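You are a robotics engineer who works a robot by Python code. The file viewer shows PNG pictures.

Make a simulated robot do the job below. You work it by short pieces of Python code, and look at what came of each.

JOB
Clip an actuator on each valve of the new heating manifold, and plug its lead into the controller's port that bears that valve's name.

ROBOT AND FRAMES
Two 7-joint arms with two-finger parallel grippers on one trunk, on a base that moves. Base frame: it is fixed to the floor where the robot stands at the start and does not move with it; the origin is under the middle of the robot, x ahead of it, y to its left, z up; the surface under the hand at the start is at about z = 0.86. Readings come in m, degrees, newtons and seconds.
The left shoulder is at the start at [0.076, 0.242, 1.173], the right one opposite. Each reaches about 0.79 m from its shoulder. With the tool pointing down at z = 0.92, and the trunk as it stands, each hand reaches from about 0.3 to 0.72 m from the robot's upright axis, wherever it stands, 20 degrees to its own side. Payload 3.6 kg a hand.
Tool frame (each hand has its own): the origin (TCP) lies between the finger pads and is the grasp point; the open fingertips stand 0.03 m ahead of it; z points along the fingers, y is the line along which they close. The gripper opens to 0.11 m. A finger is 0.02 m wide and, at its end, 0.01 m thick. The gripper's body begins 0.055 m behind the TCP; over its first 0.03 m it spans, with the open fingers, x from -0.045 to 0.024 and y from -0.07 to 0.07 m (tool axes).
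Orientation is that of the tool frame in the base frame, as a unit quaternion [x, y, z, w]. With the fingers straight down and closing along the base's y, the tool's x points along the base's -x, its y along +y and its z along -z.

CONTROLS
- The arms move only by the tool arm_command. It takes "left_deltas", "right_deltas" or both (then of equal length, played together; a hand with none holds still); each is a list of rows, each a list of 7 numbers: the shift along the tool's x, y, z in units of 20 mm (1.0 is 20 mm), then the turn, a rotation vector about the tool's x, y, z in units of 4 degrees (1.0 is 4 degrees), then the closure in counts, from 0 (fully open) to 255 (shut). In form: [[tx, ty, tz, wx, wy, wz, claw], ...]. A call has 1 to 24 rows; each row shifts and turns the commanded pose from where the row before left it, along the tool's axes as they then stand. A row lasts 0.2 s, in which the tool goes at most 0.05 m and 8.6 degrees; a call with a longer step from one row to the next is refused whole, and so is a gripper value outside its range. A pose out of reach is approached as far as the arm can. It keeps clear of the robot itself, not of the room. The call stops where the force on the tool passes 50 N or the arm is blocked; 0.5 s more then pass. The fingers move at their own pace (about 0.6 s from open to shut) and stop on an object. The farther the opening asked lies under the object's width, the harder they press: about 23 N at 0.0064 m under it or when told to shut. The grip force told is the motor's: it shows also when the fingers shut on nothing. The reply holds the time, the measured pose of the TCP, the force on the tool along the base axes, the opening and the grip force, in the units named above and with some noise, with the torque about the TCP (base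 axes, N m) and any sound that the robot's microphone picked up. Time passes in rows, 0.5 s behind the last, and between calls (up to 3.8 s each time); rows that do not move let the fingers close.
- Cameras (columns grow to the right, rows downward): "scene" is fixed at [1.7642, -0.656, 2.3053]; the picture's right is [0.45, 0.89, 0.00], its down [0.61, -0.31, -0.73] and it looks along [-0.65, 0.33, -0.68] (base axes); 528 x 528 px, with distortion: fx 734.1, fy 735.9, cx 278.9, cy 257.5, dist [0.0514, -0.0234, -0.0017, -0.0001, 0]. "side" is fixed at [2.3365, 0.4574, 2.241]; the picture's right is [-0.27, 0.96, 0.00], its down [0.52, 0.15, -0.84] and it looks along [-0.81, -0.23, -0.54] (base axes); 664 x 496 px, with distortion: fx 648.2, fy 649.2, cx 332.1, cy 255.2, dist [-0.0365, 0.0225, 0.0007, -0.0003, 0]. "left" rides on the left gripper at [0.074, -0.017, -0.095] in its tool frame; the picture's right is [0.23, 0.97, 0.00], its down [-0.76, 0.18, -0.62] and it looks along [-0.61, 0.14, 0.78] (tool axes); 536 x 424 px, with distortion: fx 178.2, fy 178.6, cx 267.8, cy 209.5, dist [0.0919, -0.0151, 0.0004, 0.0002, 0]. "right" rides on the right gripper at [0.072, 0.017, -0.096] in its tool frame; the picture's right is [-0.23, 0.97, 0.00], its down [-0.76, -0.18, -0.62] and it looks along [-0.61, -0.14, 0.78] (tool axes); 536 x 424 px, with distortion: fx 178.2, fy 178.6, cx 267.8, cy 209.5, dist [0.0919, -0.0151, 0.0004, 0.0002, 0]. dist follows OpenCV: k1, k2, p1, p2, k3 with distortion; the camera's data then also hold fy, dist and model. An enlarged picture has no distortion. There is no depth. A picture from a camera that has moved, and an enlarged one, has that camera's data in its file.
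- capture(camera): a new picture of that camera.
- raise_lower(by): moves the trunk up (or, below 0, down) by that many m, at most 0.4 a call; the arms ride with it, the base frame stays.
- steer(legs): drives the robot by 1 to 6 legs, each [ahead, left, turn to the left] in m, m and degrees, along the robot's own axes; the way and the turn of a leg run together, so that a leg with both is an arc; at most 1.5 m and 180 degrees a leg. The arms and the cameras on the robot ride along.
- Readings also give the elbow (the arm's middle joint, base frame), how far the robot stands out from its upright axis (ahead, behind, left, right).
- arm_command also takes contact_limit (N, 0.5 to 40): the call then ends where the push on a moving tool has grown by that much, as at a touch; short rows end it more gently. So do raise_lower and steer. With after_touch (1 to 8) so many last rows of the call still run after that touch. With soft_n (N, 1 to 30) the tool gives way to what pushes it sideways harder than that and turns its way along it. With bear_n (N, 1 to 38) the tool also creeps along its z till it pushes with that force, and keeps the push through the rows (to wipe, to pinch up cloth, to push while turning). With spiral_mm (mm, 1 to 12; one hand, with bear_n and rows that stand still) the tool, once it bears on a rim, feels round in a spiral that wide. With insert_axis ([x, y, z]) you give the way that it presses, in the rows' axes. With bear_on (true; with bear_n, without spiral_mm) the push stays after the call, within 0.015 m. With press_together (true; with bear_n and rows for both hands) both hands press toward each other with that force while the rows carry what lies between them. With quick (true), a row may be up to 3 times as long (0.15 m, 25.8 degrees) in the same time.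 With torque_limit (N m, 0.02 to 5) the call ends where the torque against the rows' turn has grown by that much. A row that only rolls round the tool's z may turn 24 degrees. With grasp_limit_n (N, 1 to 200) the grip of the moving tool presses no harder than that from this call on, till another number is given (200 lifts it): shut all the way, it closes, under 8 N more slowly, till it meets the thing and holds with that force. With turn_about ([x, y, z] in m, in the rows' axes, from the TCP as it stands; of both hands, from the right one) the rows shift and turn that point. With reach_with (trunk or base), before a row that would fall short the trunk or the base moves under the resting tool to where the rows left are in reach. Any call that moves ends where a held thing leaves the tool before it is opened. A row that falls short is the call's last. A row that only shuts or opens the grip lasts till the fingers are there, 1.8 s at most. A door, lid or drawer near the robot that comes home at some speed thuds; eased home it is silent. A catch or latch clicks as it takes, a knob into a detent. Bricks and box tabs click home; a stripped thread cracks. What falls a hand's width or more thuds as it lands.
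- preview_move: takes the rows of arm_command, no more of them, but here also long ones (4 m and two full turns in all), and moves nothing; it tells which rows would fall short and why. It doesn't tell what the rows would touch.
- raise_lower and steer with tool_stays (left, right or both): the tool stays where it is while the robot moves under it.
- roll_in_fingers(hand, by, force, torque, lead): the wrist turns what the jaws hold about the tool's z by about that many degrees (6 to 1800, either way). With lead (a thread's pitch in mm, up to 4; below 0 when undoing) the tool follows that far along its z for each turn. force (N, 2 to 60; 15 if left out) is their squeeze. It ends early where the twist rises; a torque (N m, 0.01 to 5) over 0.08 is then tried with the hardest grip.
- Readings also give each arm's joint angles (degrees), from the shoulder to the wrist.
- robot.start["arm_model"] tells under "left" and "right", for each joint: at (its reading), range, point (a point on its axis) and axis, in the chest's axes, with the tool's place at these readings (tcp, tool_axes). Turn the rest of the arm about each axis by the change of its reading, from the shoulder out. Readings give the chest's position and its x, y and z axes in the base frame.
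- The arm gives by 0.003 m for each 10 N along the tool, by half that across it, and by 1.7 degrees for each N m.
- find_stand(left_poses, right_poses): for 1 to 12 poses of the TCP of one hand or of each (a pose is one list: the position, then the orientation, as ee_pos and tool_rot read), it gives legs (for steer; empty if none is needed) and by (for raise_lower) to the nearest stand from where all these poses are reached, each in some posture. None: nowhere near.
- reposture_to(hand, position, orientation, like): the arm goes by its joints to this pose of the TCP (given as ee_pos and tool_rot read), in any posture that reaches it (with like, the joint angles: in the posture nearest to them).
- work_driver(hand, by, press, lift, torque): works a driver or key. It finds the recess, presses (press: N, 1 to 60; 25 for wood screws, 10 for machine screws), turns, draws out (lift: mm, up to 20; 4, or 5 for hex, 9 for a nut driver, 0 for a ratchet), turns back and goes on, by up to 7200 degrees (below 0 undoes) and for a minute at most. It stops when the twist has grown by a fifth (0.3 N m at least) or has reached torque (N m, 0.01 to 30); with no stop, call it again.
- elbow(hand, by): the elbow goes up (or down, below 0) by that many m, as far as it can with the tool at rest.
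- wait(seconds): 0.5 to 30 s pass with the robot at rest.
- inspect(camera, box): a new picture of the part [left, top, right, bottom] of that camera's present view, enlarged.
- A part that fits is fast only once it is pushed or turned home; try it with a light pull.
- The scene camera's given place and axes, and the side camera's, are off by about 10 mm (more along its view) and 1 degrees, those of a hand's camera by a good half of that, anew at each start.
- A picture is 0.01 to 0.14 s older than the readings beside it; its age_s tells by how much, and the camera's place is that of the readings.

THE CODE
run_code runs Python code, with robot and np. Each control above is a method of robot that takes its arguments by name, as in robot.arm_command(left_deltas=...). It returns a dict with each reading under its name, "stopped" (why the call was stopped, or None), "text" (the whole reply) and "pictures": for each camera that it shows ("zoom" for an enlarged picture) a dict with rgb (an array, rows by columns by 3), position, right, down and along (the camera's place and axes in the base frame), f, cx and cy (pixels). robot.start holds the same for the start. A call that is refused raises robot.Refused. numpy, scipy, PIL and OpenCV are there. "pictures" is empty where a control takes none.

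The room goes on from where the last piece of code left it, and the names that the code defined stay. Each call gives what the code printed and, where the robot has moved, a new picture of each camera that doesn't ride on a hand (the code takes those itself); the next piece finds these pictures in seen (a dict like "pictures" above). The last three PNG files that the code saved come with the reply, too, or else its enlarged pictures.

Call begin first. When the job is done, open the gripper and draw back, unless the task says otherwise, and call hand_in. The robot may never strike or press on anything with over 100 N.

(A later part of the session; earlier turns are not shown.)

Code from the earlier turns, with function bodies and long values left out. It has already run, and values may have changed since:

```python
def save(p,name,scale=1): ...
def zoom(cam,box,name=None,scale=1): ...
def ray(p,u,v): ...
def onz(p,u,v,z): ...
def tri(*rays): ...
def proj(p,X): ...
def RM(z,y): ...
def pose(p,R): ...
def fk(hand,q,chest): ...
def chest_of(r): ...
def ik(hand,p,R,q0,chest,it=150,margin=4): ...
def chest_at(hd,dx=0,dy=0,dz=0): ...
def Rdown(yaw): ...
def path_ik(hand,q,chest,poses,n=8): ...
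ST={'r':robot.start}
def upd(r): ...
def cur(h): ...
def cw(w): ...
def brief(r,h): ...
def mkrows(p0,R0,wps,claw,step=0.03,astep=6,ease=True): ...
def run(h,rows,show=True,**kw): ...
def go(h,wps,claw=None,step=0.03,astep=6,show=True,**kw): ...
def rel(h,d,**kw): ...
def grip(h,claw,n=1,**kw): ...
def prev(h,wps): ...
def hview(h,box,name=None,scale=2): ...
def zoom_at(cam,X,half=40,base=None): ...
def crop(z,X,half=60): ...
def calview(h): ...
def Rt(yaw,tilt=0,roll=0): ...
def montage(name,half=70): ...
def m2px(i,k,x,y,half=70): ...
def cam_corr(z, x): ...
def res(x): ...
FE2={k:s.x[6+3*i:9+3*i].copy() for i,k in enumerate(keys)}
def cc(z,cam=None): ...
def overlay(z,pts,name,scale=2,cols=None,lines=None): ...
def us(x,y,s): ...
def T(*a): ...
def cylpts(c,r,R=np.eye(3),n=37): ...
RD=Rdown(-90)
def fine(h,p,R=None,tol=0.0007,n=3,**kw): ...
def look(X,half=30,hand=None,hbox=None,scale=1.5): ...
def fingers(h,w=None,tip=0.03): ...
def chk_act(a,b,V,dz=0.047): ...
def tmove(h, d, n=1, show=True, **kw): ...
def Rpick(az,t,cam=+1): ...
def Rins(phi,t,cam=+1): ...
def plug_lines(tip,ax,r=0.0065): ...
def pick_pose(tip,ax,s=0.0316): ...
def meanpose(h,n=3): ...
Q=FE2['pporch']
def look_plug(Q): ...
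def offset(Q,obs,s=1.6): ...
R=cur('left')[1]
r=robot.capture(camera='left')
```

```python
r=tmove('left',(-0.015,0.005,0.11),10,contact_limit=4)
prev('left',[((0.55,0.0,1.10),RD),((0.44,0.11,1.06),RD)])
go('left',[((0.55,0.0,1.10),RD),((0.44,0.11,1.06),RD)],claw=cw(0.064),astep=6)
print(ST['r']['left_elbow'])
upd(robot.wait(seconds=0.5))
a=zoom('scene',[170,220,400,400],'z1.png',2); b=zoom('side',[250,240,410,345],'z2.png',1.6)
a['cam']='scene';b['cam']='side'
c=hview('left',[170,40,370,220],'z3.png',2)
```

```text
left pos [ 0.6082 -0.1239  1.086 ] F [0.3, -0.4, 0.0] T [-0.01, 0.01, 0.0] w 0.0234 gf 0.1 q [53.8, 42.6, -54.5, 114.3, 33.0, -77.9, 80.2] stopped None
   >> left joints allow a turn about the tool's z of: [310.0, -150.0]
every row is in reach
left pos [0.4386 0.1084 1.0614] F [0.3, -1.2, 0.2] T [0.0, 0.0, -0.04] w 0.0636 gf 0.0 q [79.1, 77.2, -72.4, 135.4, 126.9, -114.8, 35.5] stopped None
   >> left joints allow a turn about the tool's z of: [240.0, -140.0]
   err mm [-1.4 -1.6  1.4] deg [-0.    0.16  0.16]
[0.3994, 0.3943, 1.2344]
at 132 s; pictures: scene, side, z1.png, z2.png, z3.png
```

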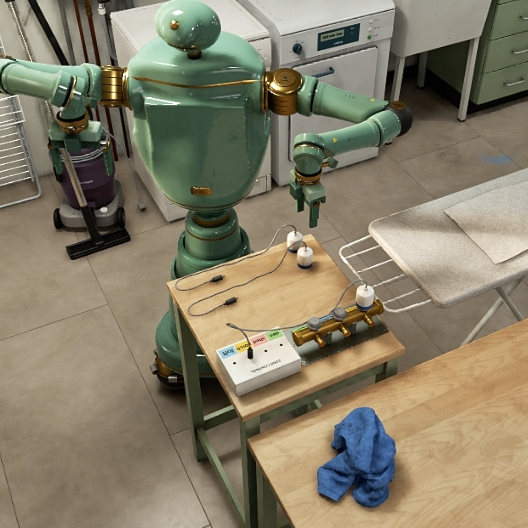

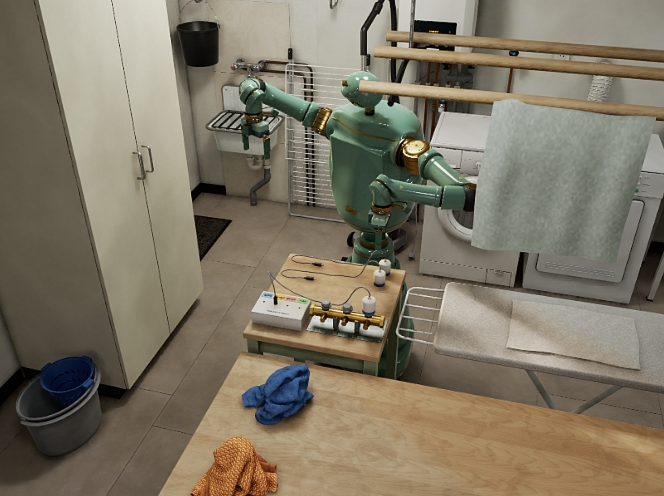

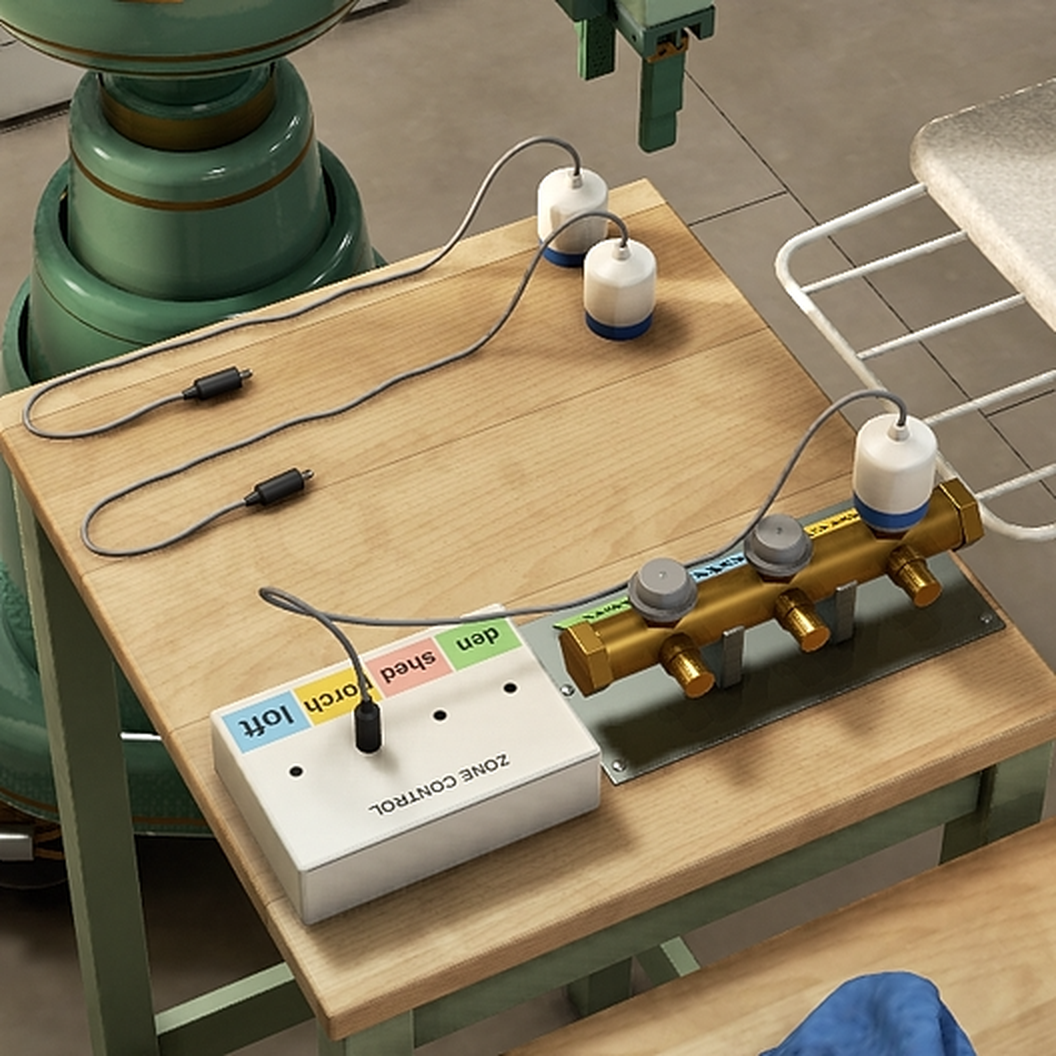

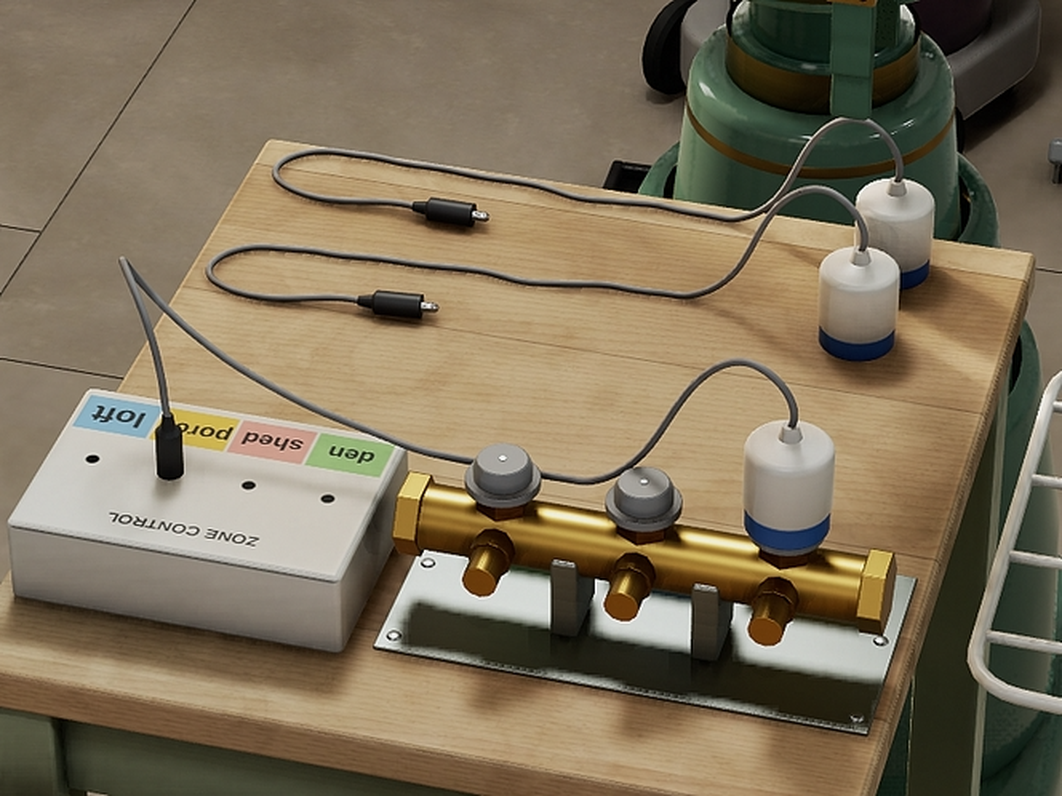

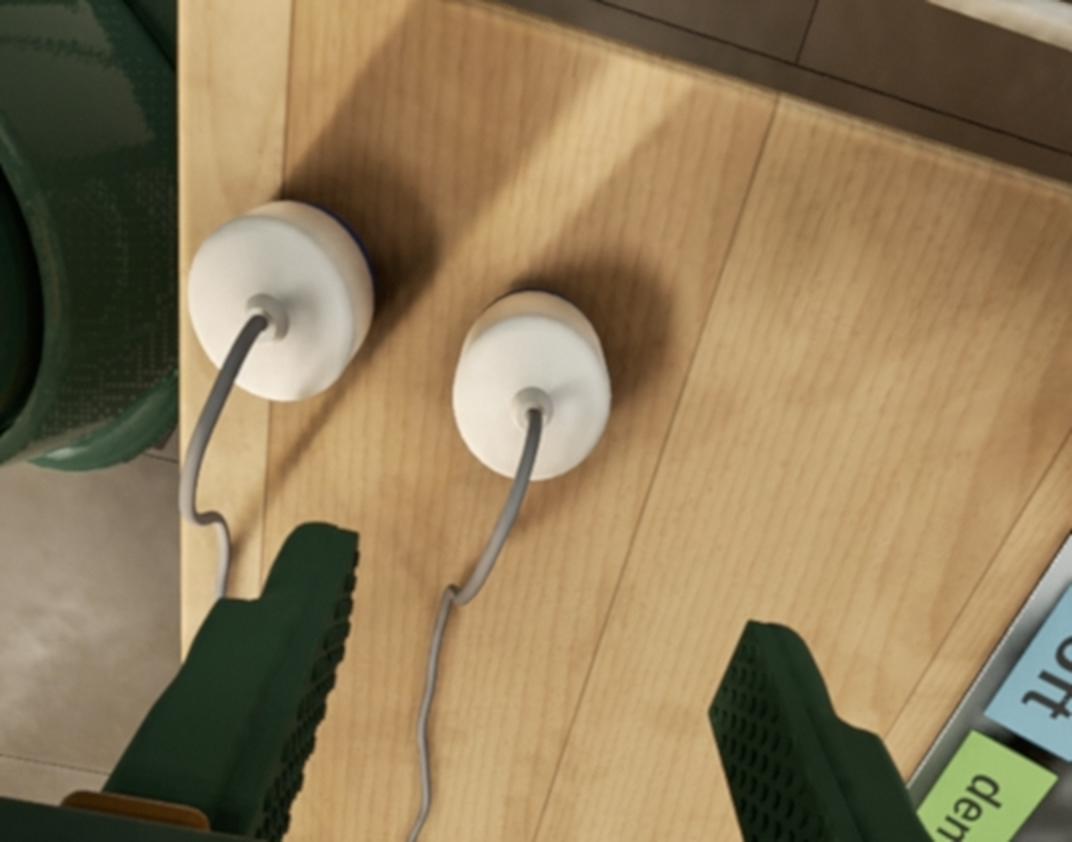

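```python
t2=T((a,623,243,2),(b,862,250,1.6),(c,535,411,2)); t1=T((a,577,172,2),(b,897,182,1.6),(c,259,320,2)); print(t2,t1)
print('apex',T((a,261,593,2),(b,122,259,1.6)),'low',T((a,720,555,2),(b,610,477,1.6)))
A2=np.array([t2[0][0],t2[0][1],0.908]); A1=np.array([t1[0][0],t1[0][1],0.908])
R2=Rdown(-60)
prev('left',[(A2+[0,0,0.08],R2),(A2,R2)])
go('left',[(A2+[0,0,0.075],R2)],claw=cw(0.058),step=0.015)
go('left',[(A2+[0,0,0.042],R2)],step=0.012)
a,b,c=look(A2,30,'left')
```

```text
(array([0.4356, 0.11  , 0.9231]), [0.0012, 0.0015, 0.0007]) (array([0.3635, 0.1153, 0.9227]), [0.0016, 0.0023, 0.0009])
apex (array([ 0.6642, -0.2304,  1.0049]), [0.0006, 0.0006]) low (array([0.6911, 0.0323, 0.9355]), [0.0041, 0.0041])
every row is in reach
left pos [0.4357 0.111  0.982 ] F [0.5, 0.2, 0.5] T [0.02, 0.02, -0.01] w 0.0582 gf 0.0 q [68.1, 76.4, -78.3, 133.7, 106.6, -100.9, 58.1] stopped None
   >> left joints allow a turn about the tool's z of: [230.0, -110.0]
   err mm [ 0.1  1.  -1. ] deg [ 0.17  0.3  -0.26]
left pos [0.4383 0.1093 0.9492] F [0.1, -0.9, 0.0] T [-0.03, -0.01, -0.02] w 0.0582 gf 0.0 q [63.7, 74.7, -79.8, 131.2, 99.2, -96.1, 56.6] stopped None
   >> left joints allow a turn about the tool's z of: [230.0, -110.0]
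   err mm [ 2.7 -0.7 -0.8] deg [ 0.04 -0.16  0.25]
at 135 s; pictures: scene, side, z1.png, z2.png, z3.png
```

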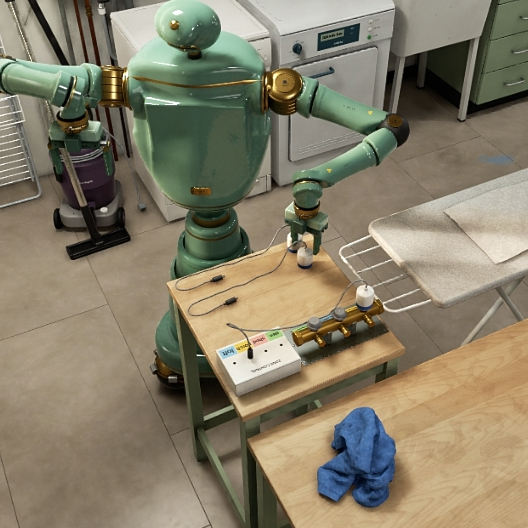

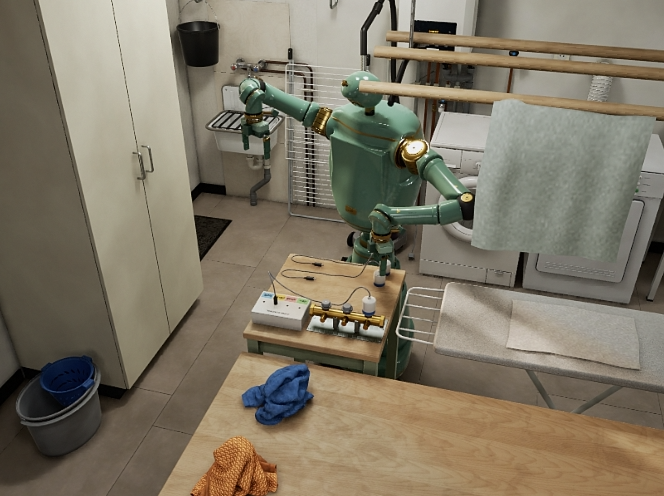

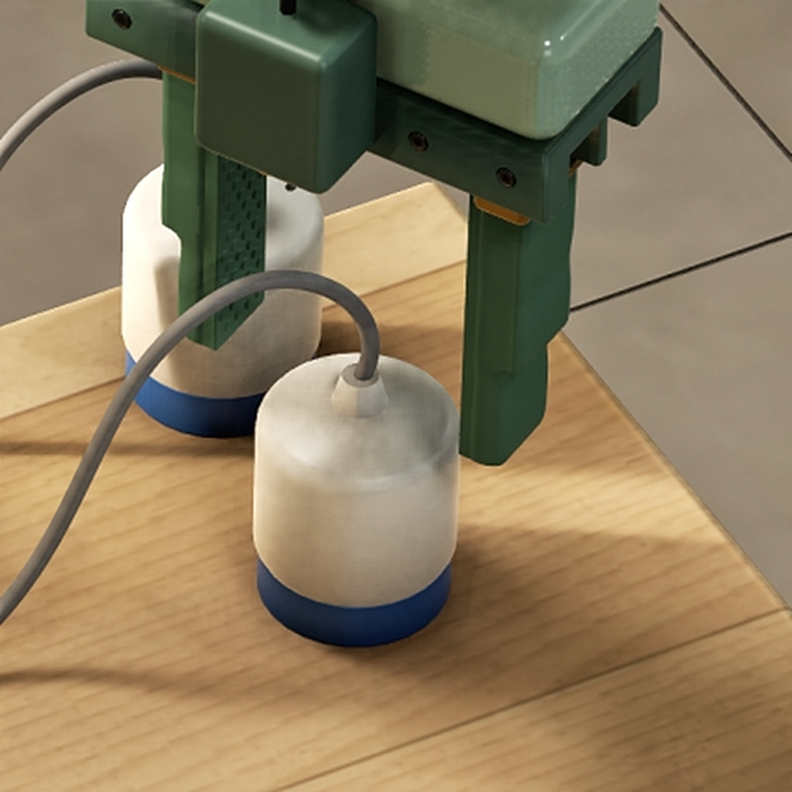

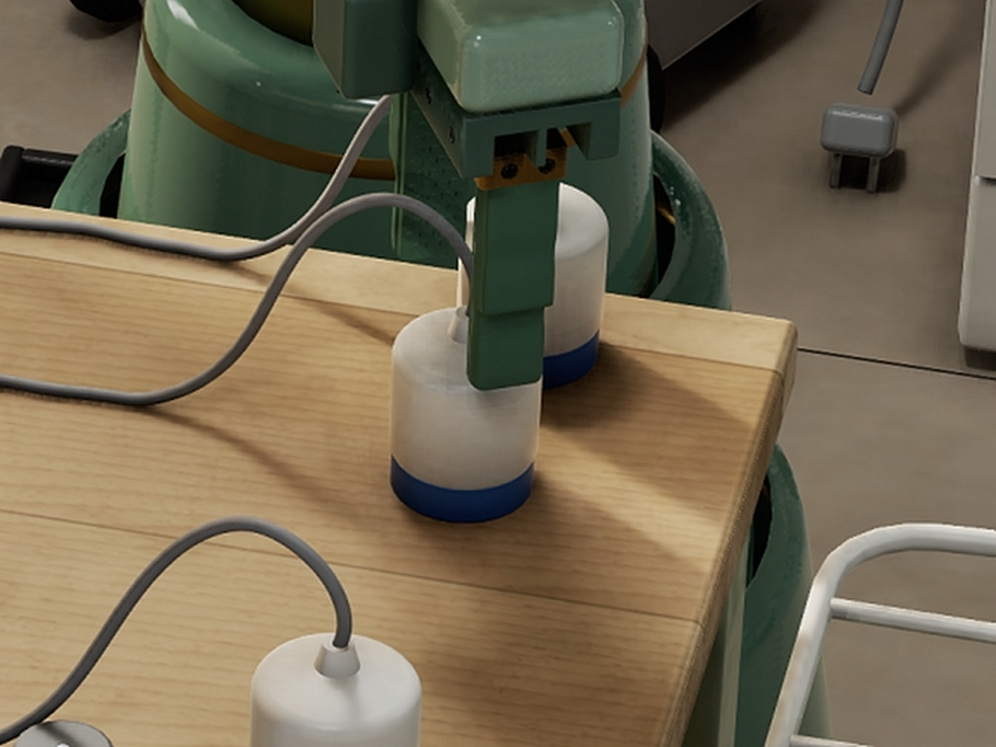

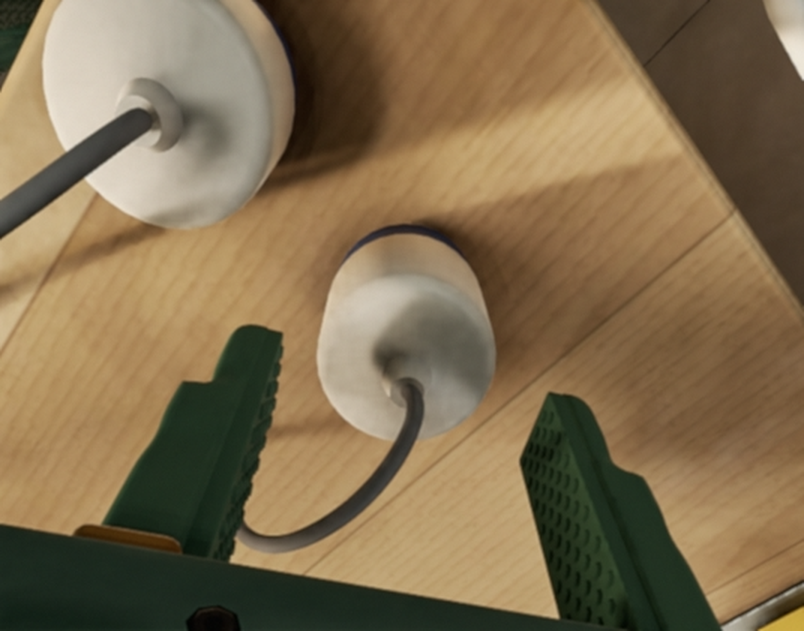

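```python
nip=onz(cc(c),*us(408,385,1.5),0.9222); print(nip, c['tR'].T@(nip-c['tp']))
p,R=cur('left'); d=(nip-p)*[1,1,0]
tmove('left',d,1)
r=tmove('left',(0,0,0.910-p[2]),12,contact_limit=5)
c=hview('left',[170,60,370,240],'z1.png',1.5)
grip('left',cw(0.048),2); grip('left',255,1)
G2=cur('left')[0].copy()
tmove('left',(0.004,0,0.06),8)
a=zoom('scene',[170,200,400,400],'z2.png',1.8)
```

```text
[0.4363 0.1102 0.9222] [ 0.0018 -0.0014  0.027 ]
left pos [0.4346 0.1114 0.9515] F [-0.3, -0.2, -0.4] T [0.01, -0.01, 0.0] w 0.0582 gf 0.2 q [63.6, 75.0, -79.8, 131.8, 99.0, -96.1, 56.8] stopped None
   >> left joints allow a turn about the tool's z of: [230.0, -110.0]
left pos [0.4358 0.1117 0.9101] F [0.7, -0.2, -0.4] T [-0.01, 0.0, 0.0] w 0.0582 gf 0.0 q [58.5, 72.9, -81.6, 128.1, 91.0, -90.3, 54.2] stopped None
   >> left joints allow a turn about the tool's z of: [220.0, -110.0]
left pos [0.4358 0.1122 0.912 ] F [-0.7, 0.0, 0.0] T [0.02, 0.0, -0.02] w 0.0484 gf 0.1 q [58.6, 72.9, -81.6, 128.0, 91.2, -90.4, 54.2] stopped None
   >> left joints allow a turn about the tool's z of: [220.0, -110.0]
left pos [0.4357 0.1122 0.9119] F [-0.8, 1.2, 1.5] T [0.01, 0.03, -0.02] w 0.0422 gf 23.3 q [58.5, 72.9, -81.6, 128.0, 91.2, -90.4, 54.2] stopped None
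   >> left joints allow a turn about the tool's z of: [220.0, -110.0]
left pos [0.4376 0.1121 0.9701] F [0.6, 1.0, -2.2] T [0.03, 0.0, 0.01] w 0.0422 gf 23.5 q [65.7, 76.1, -77.8, 132.8, 104.0, -99.4, 57.5] stopped None
   >> left joints allow a turn about the tool's z of: [230.0, -110.0]
at 142 s; pictures: scene, side, z1.png, z2.png
```

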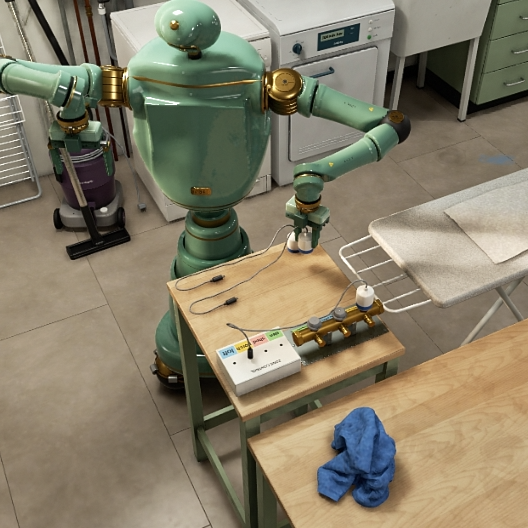

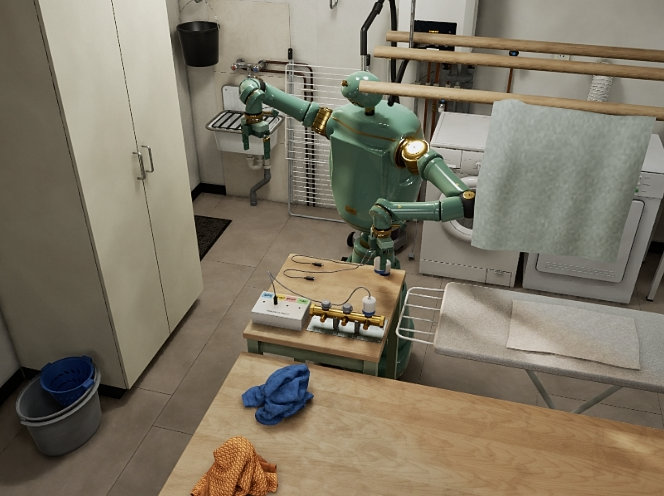

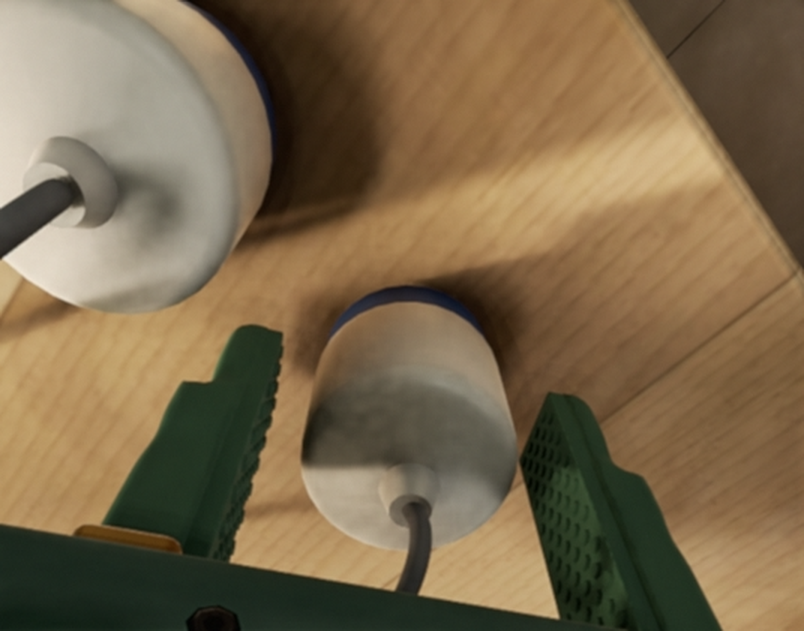

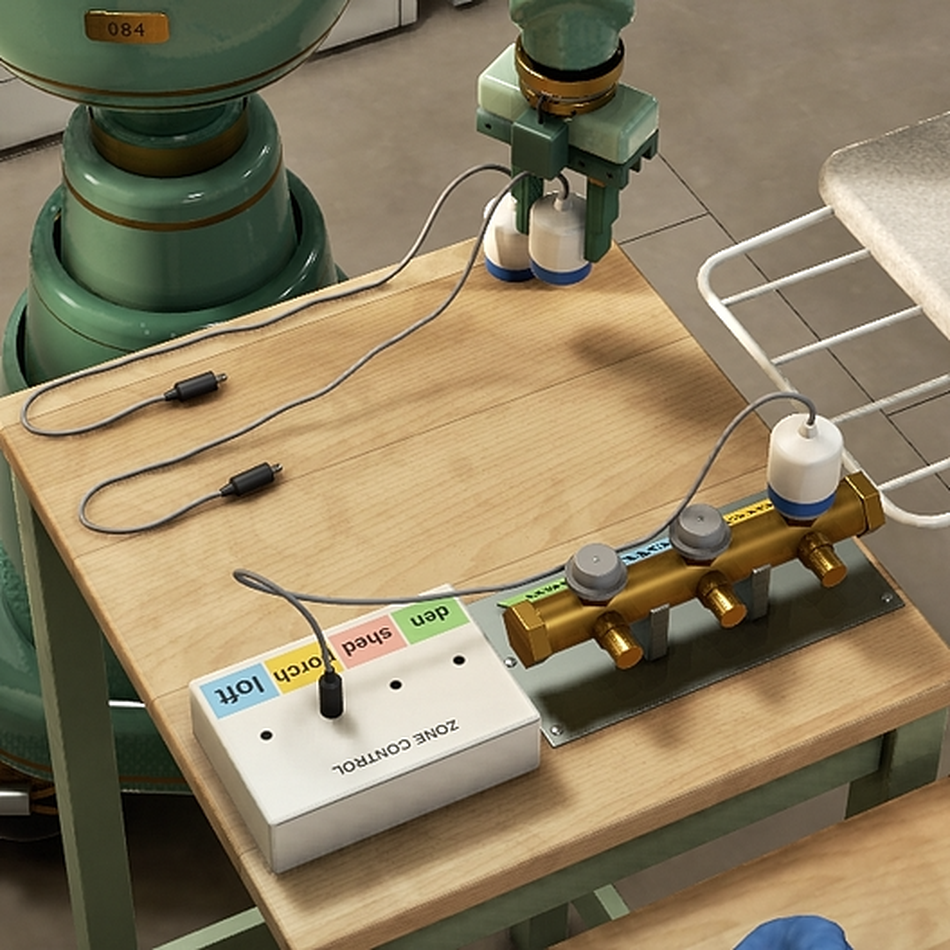

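```python
X=(0.69,0.04,0.97)
a=zoom_at('scene',X,42); b=zoom_at('side',X,36); save(a,'z1.png',2); save(b,'z2.png',1.6)
```

```text
at 142 s; pictures: z1.png, z2.png
```

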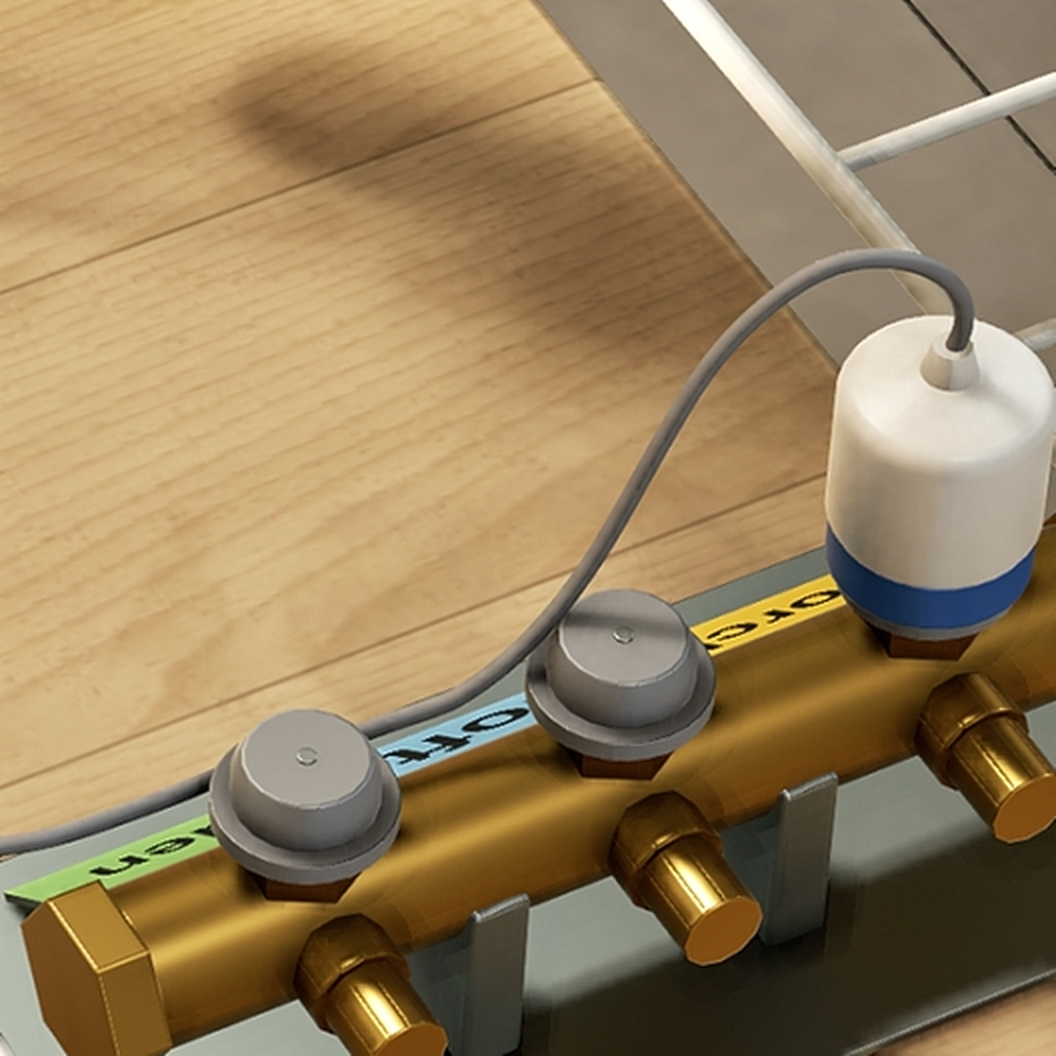

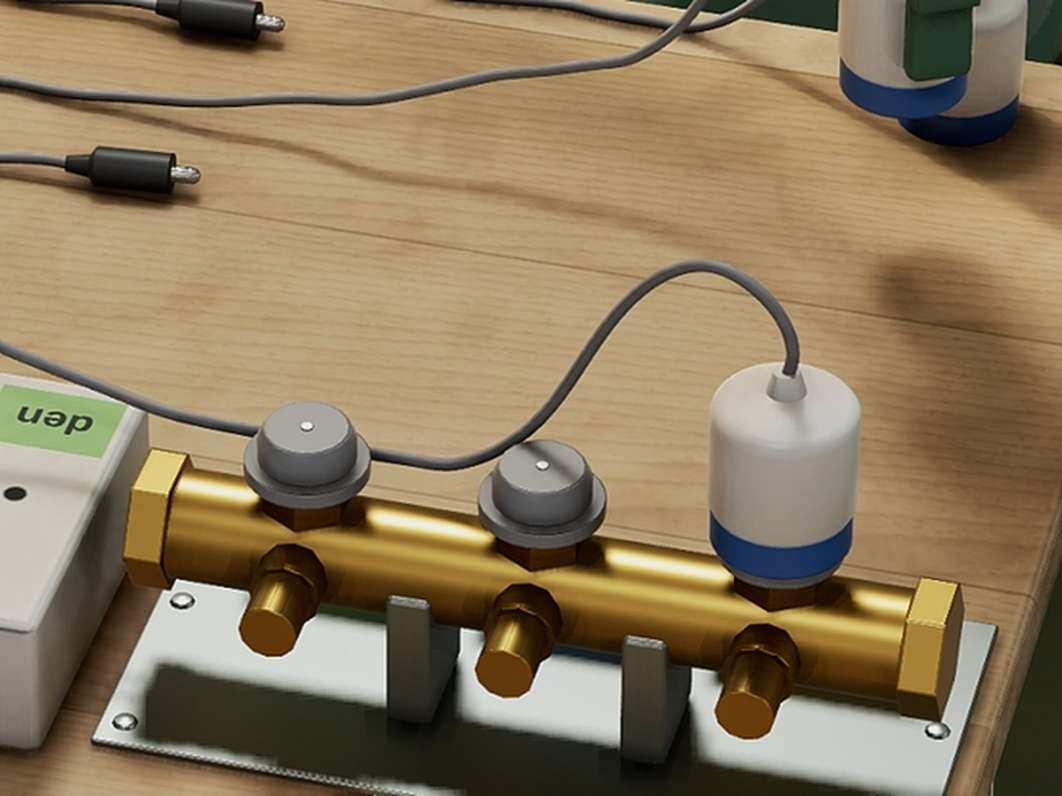

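```python
from scipy.interpolate import splprep,splev
def curve3d(za,pa,sa,zb,pb,sb):
    tck,_=splprep(np.array(pb,float).T,s=0); B=np.array(splev(np.linspace(0,1,300),tck)).T
    rb=[ray(cc(zb),*us(x,y,sb)) for x,y in B]; out=[]
    for x,y in pa:
        ra=ray(cc(za),*us(x,y,sa)); best=min((tri(ra,r_) for r_ in rb),key=lambda t:t[1][0]); out.append(best)
    return out
pa=[(955,285),(900,260),(830,266),(770,303),(715,360),(665,435),(625,510),(585,575),(540,632),(490,675),(440,705),(380,726),(190,790),(100,822),(10,845)]
pb=[(793,370),(785,320),(750,281),(700,266),(650,283),(600,335),(560,395),(520,436),(480,457),(440,464),(380,455),(250,431),(190,419),(100,385),(0,346)]
for X,e in curve3d(a,pa,2,b,pb,1.6): print(X,e[0],'d loft',round(np.linalg.norm((X-FE2['vloft'])[:2]),3),'d den',round(np.linalg.norm((X-FE2['vden'])[:2]),3))
```

```text
[0.7109 0.1286 1.0229] 0.0001 d loft 0.072 d den 0.144
[0.7042 0.1195 1.0281] 0.0 d loft 0.063 d den 0.135
[0.6809 0.1194 1.0058] 0.0001 d loft 0.069 d den 0.138
[0.7015 0.0912 1.0264] 0.0 d loft 0.036 d den 0.107
[0.7005 0.0801 1.0146] 0.0001 d loft 0.026 d den 0.096
[0.6998 0.0703 0.9976] 0.0002 d loft 0.018 d den 0.086
[0.7004 0.0619 0.9801] 0.0001 d loft 0.012 d den 0.078
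[0.7005 0.0536 0.9656] 0.0 d loft 0.011 d den 0.07
[0.7006 0.0438 0.9539] 0.0002 d loft 0.016 d den 0.06
[0.7001 0.033  0.9458] 0.0 d loft 0.026 d den 0.049
[0.6992 0.0221 0.9413] 0.0001 d loft 0.036 d den 0.039
[0.6958 0.0104 0.9377] 0.0 d loft 0.049 d den 0.029
[ 0.6929 -0.0315  0.9366] 0.0 d loft 0.09 d den 0.024
[ 0.691  -0.0509  0.9352] 0.0001 d loft 0.109 d den 0.04
[ 0.6908 -0.0711  0.9381] 0.0 d loft 0.129 d den 0.059
at 142 s; pictures: none, as the robot has not moved
```

```python
tmove('left',(0.02,-0.005,0.03),4)
r=upd(robot.steer(legs=[[0.042,-0.022,0]])); brief(r,'left'); print(r['robot x, y, heading'],r['chest position'])
V=FE2['vloft']; R3=Rdown(-105)
W=[((0.60,0.03,1.022),Rdown(-92)),((0.745,0.017,1.020),R3),((0.745,0.055,1.015),R3),((V[0],V[1],1.015),R3)]
prev('left',W)
go('left',W[:1],step=0.012,astep=3)
a=zoom('scene',[170,200,400,400],'z2.png',1.8)
```

```text
left pos [0.4582 0.1059 1.0015] F [0.3, 0.2, -0.5] T [0.02, -0.02, -0.01] w 0.0422 gf 23.0 q [70.5, 75.1, -75.5, 130.0, 111.9, -104.8, 57.3] stopped None
   >> left joints allow a turn about the tool's z of: [230.0, -110.0]
left pos [0.4824 0.0674 1.0023] F [-0.6, 0.4, -0.6] T [-0.02, -0.01, 0.04] w 0.0422 gf 22.5 q [70.4, 75.2, -75.5, 130.0, 111.9, -104.8, 57.3] stopped None
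[0.0237, -0.0373, -29.8] [0.0555, -0.0564, 1.254]
every row is in reach
left pos [0.6007 0.0285 1.0201] F [-0.2, -0.3, -1.1] T [0.02, -0.05, 0.02] w 0.0422 gf 22.8 q [74.3, 60.9, -70.0, 101.3, 118.0, -114.1, 13.5] stopped None
   >> left joints allow a turn about the tool's z of: [210.0, -160.0]
   err mm [ 0.7 -1.5 -1.9] deg [-0.08 -0.08 -0.27]
at 148 s; pictures: scene, side, z2.png
```

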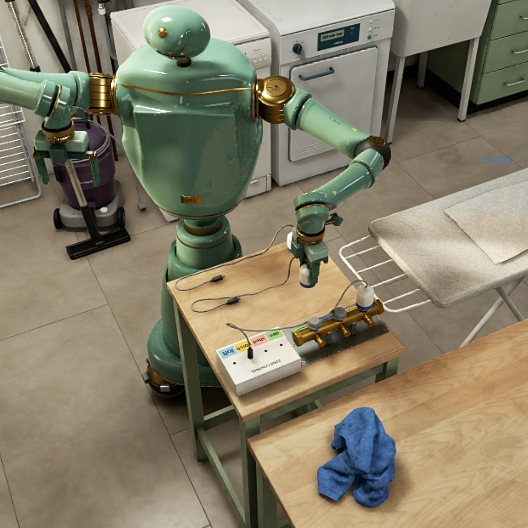

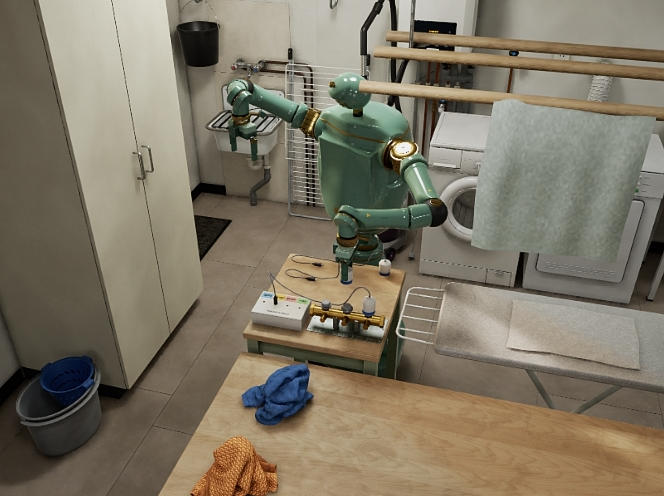

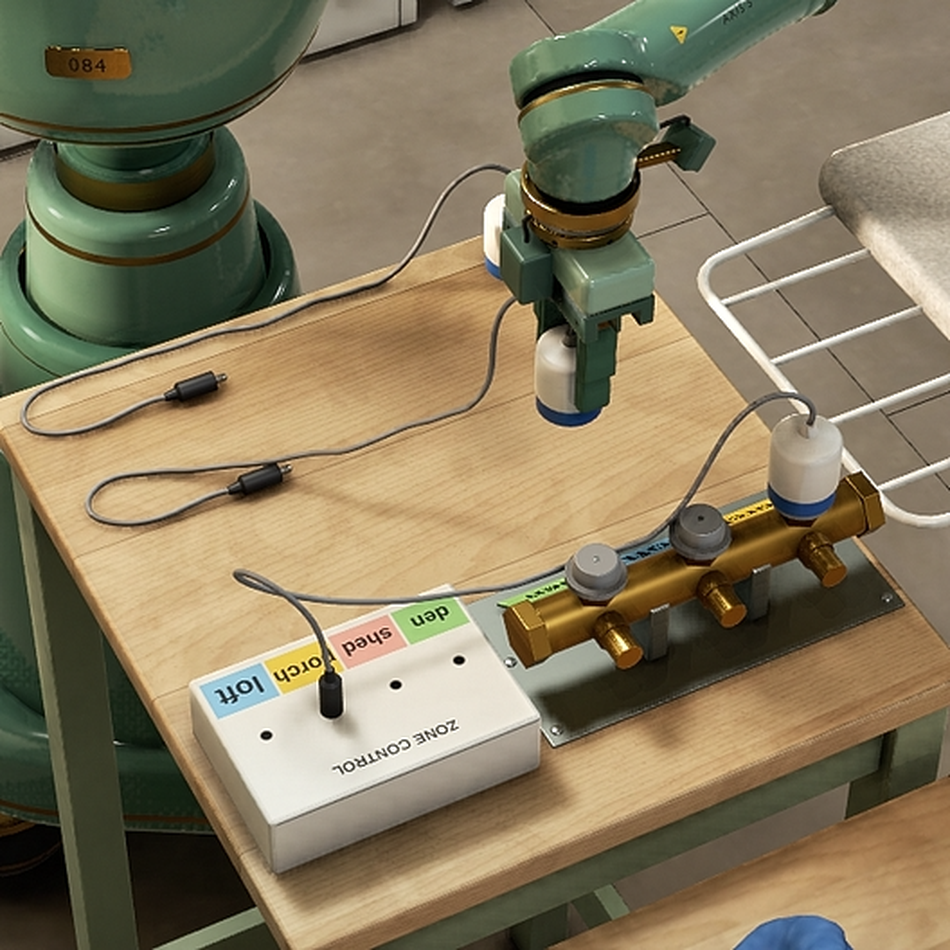

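```python
go('left',[((0.745,0.015,1.021),R3)],step=0.008,astep=3,contact_limit=5)
a=zoom('scene',[170,220,400,400],'z1.png',1.8); b=zoom('side',[250,240,410,345],'z2.png',1.5)
```

```text
left pos [0.7439 0.0153 1.0215] F [0.3, 0.0, -2.7] T [0.01, 0.0, 0.0] w 0.0422 gf 22.6 q [80.3, 38.9, -63.9, 50.4, 109.5, -116.6, -28.2] stopped None
   >> left joints allow a turn about the tool's z of: [140.0, -210.0]
   err mm [-1.1  0.3  0.5] deg [0.02 0.16 0.05]
at 154 s; pictures: scene, side, z1.png, z2.png
```

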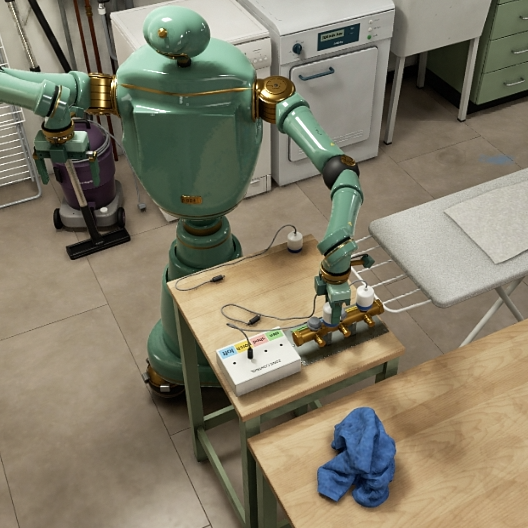

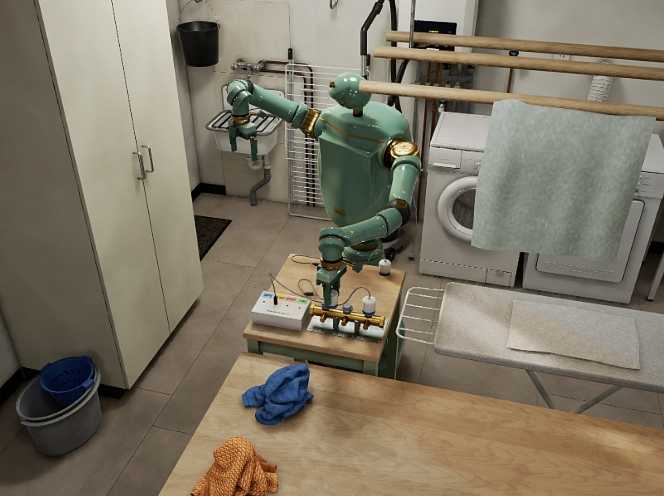

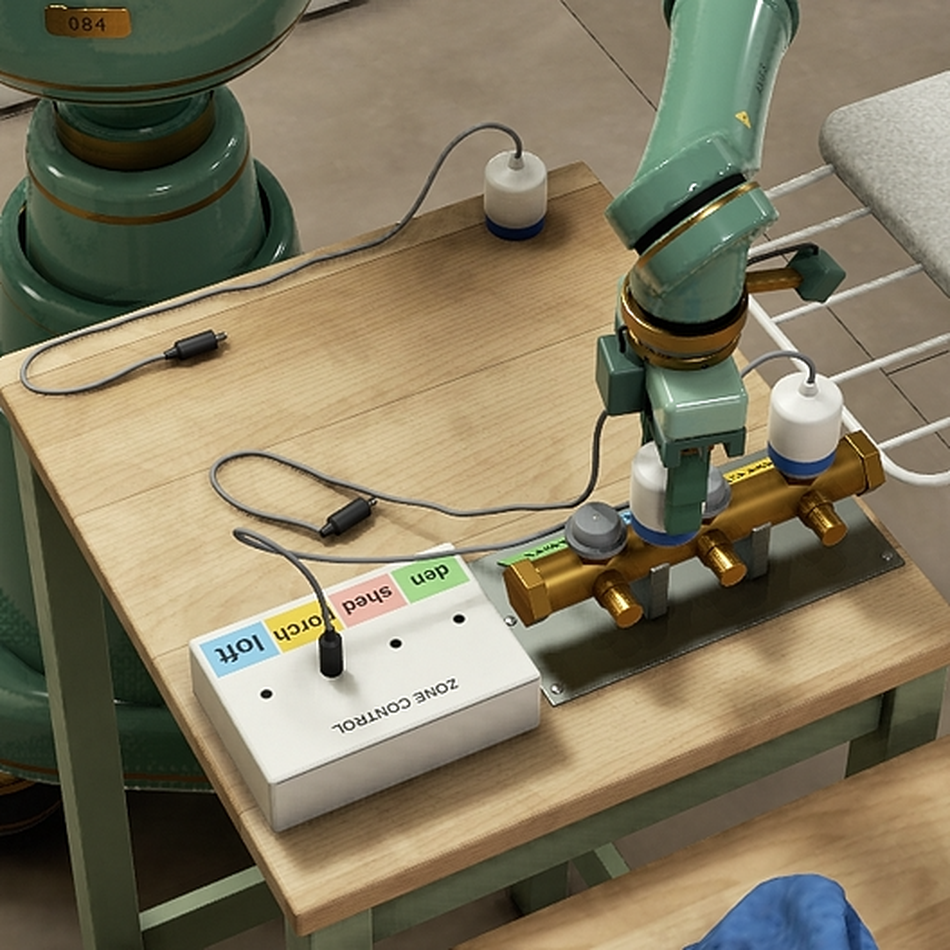

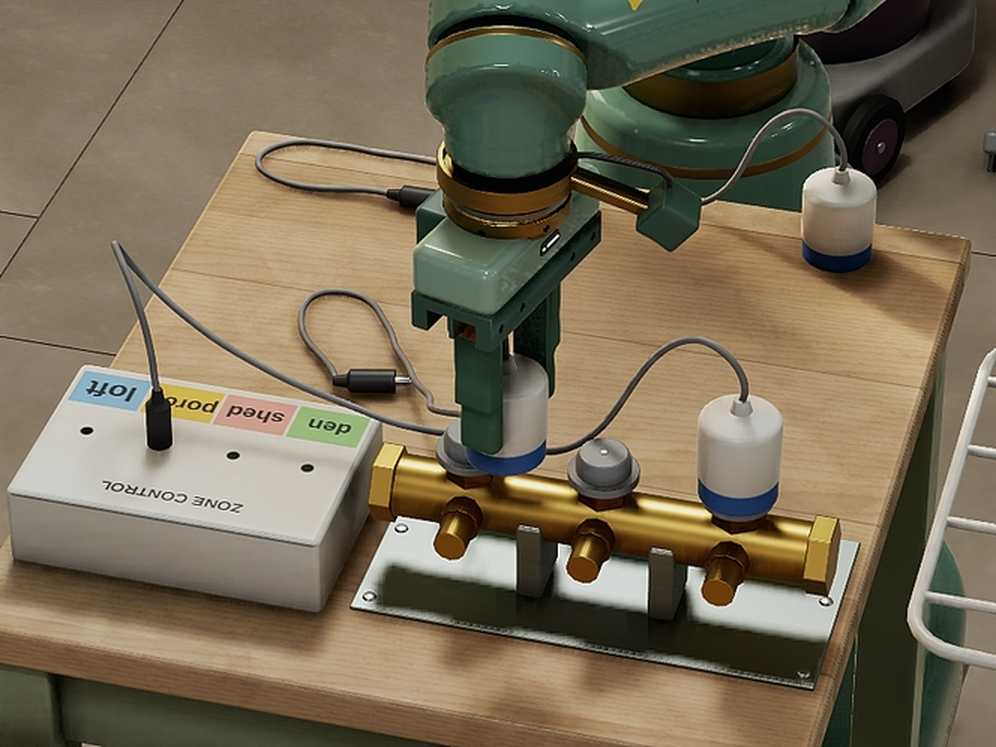

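```python
go('left',[((0.746,0.053,1.0145),R3),((V[0]-0.001,V[1]-0.001,1.0145),R3)],step=0.005,contact_limit=5)
a=zoom_at('scene',(V[0],V[1],0.97),22); b=zoom_at('side',(V[0],V[1],0.97),22)
chk_act(a,b,V,dz=0.051)
c=hview('left',[150,50,390,240],'z3.png',2)
```

```text
left pos [0.7103 0.0551 1.0139] F [-0.3, -0.2, -0.5] T [0.04, -0.01, 0.01] w 0.0422 gf 23.2 q [74.7, 50.8, -63.5, 68.9, 113.2, -116.3, -21.9] stopped None
   >> left joints allow a turn about the tool's z of: [150.0, -200.0]
   err mm [ 0.5 -0.6 -0.6] deg [0.02 0.16 0.05]
at 158 s; pictures: scene, side, z1.png, z2.png, z3.png
```

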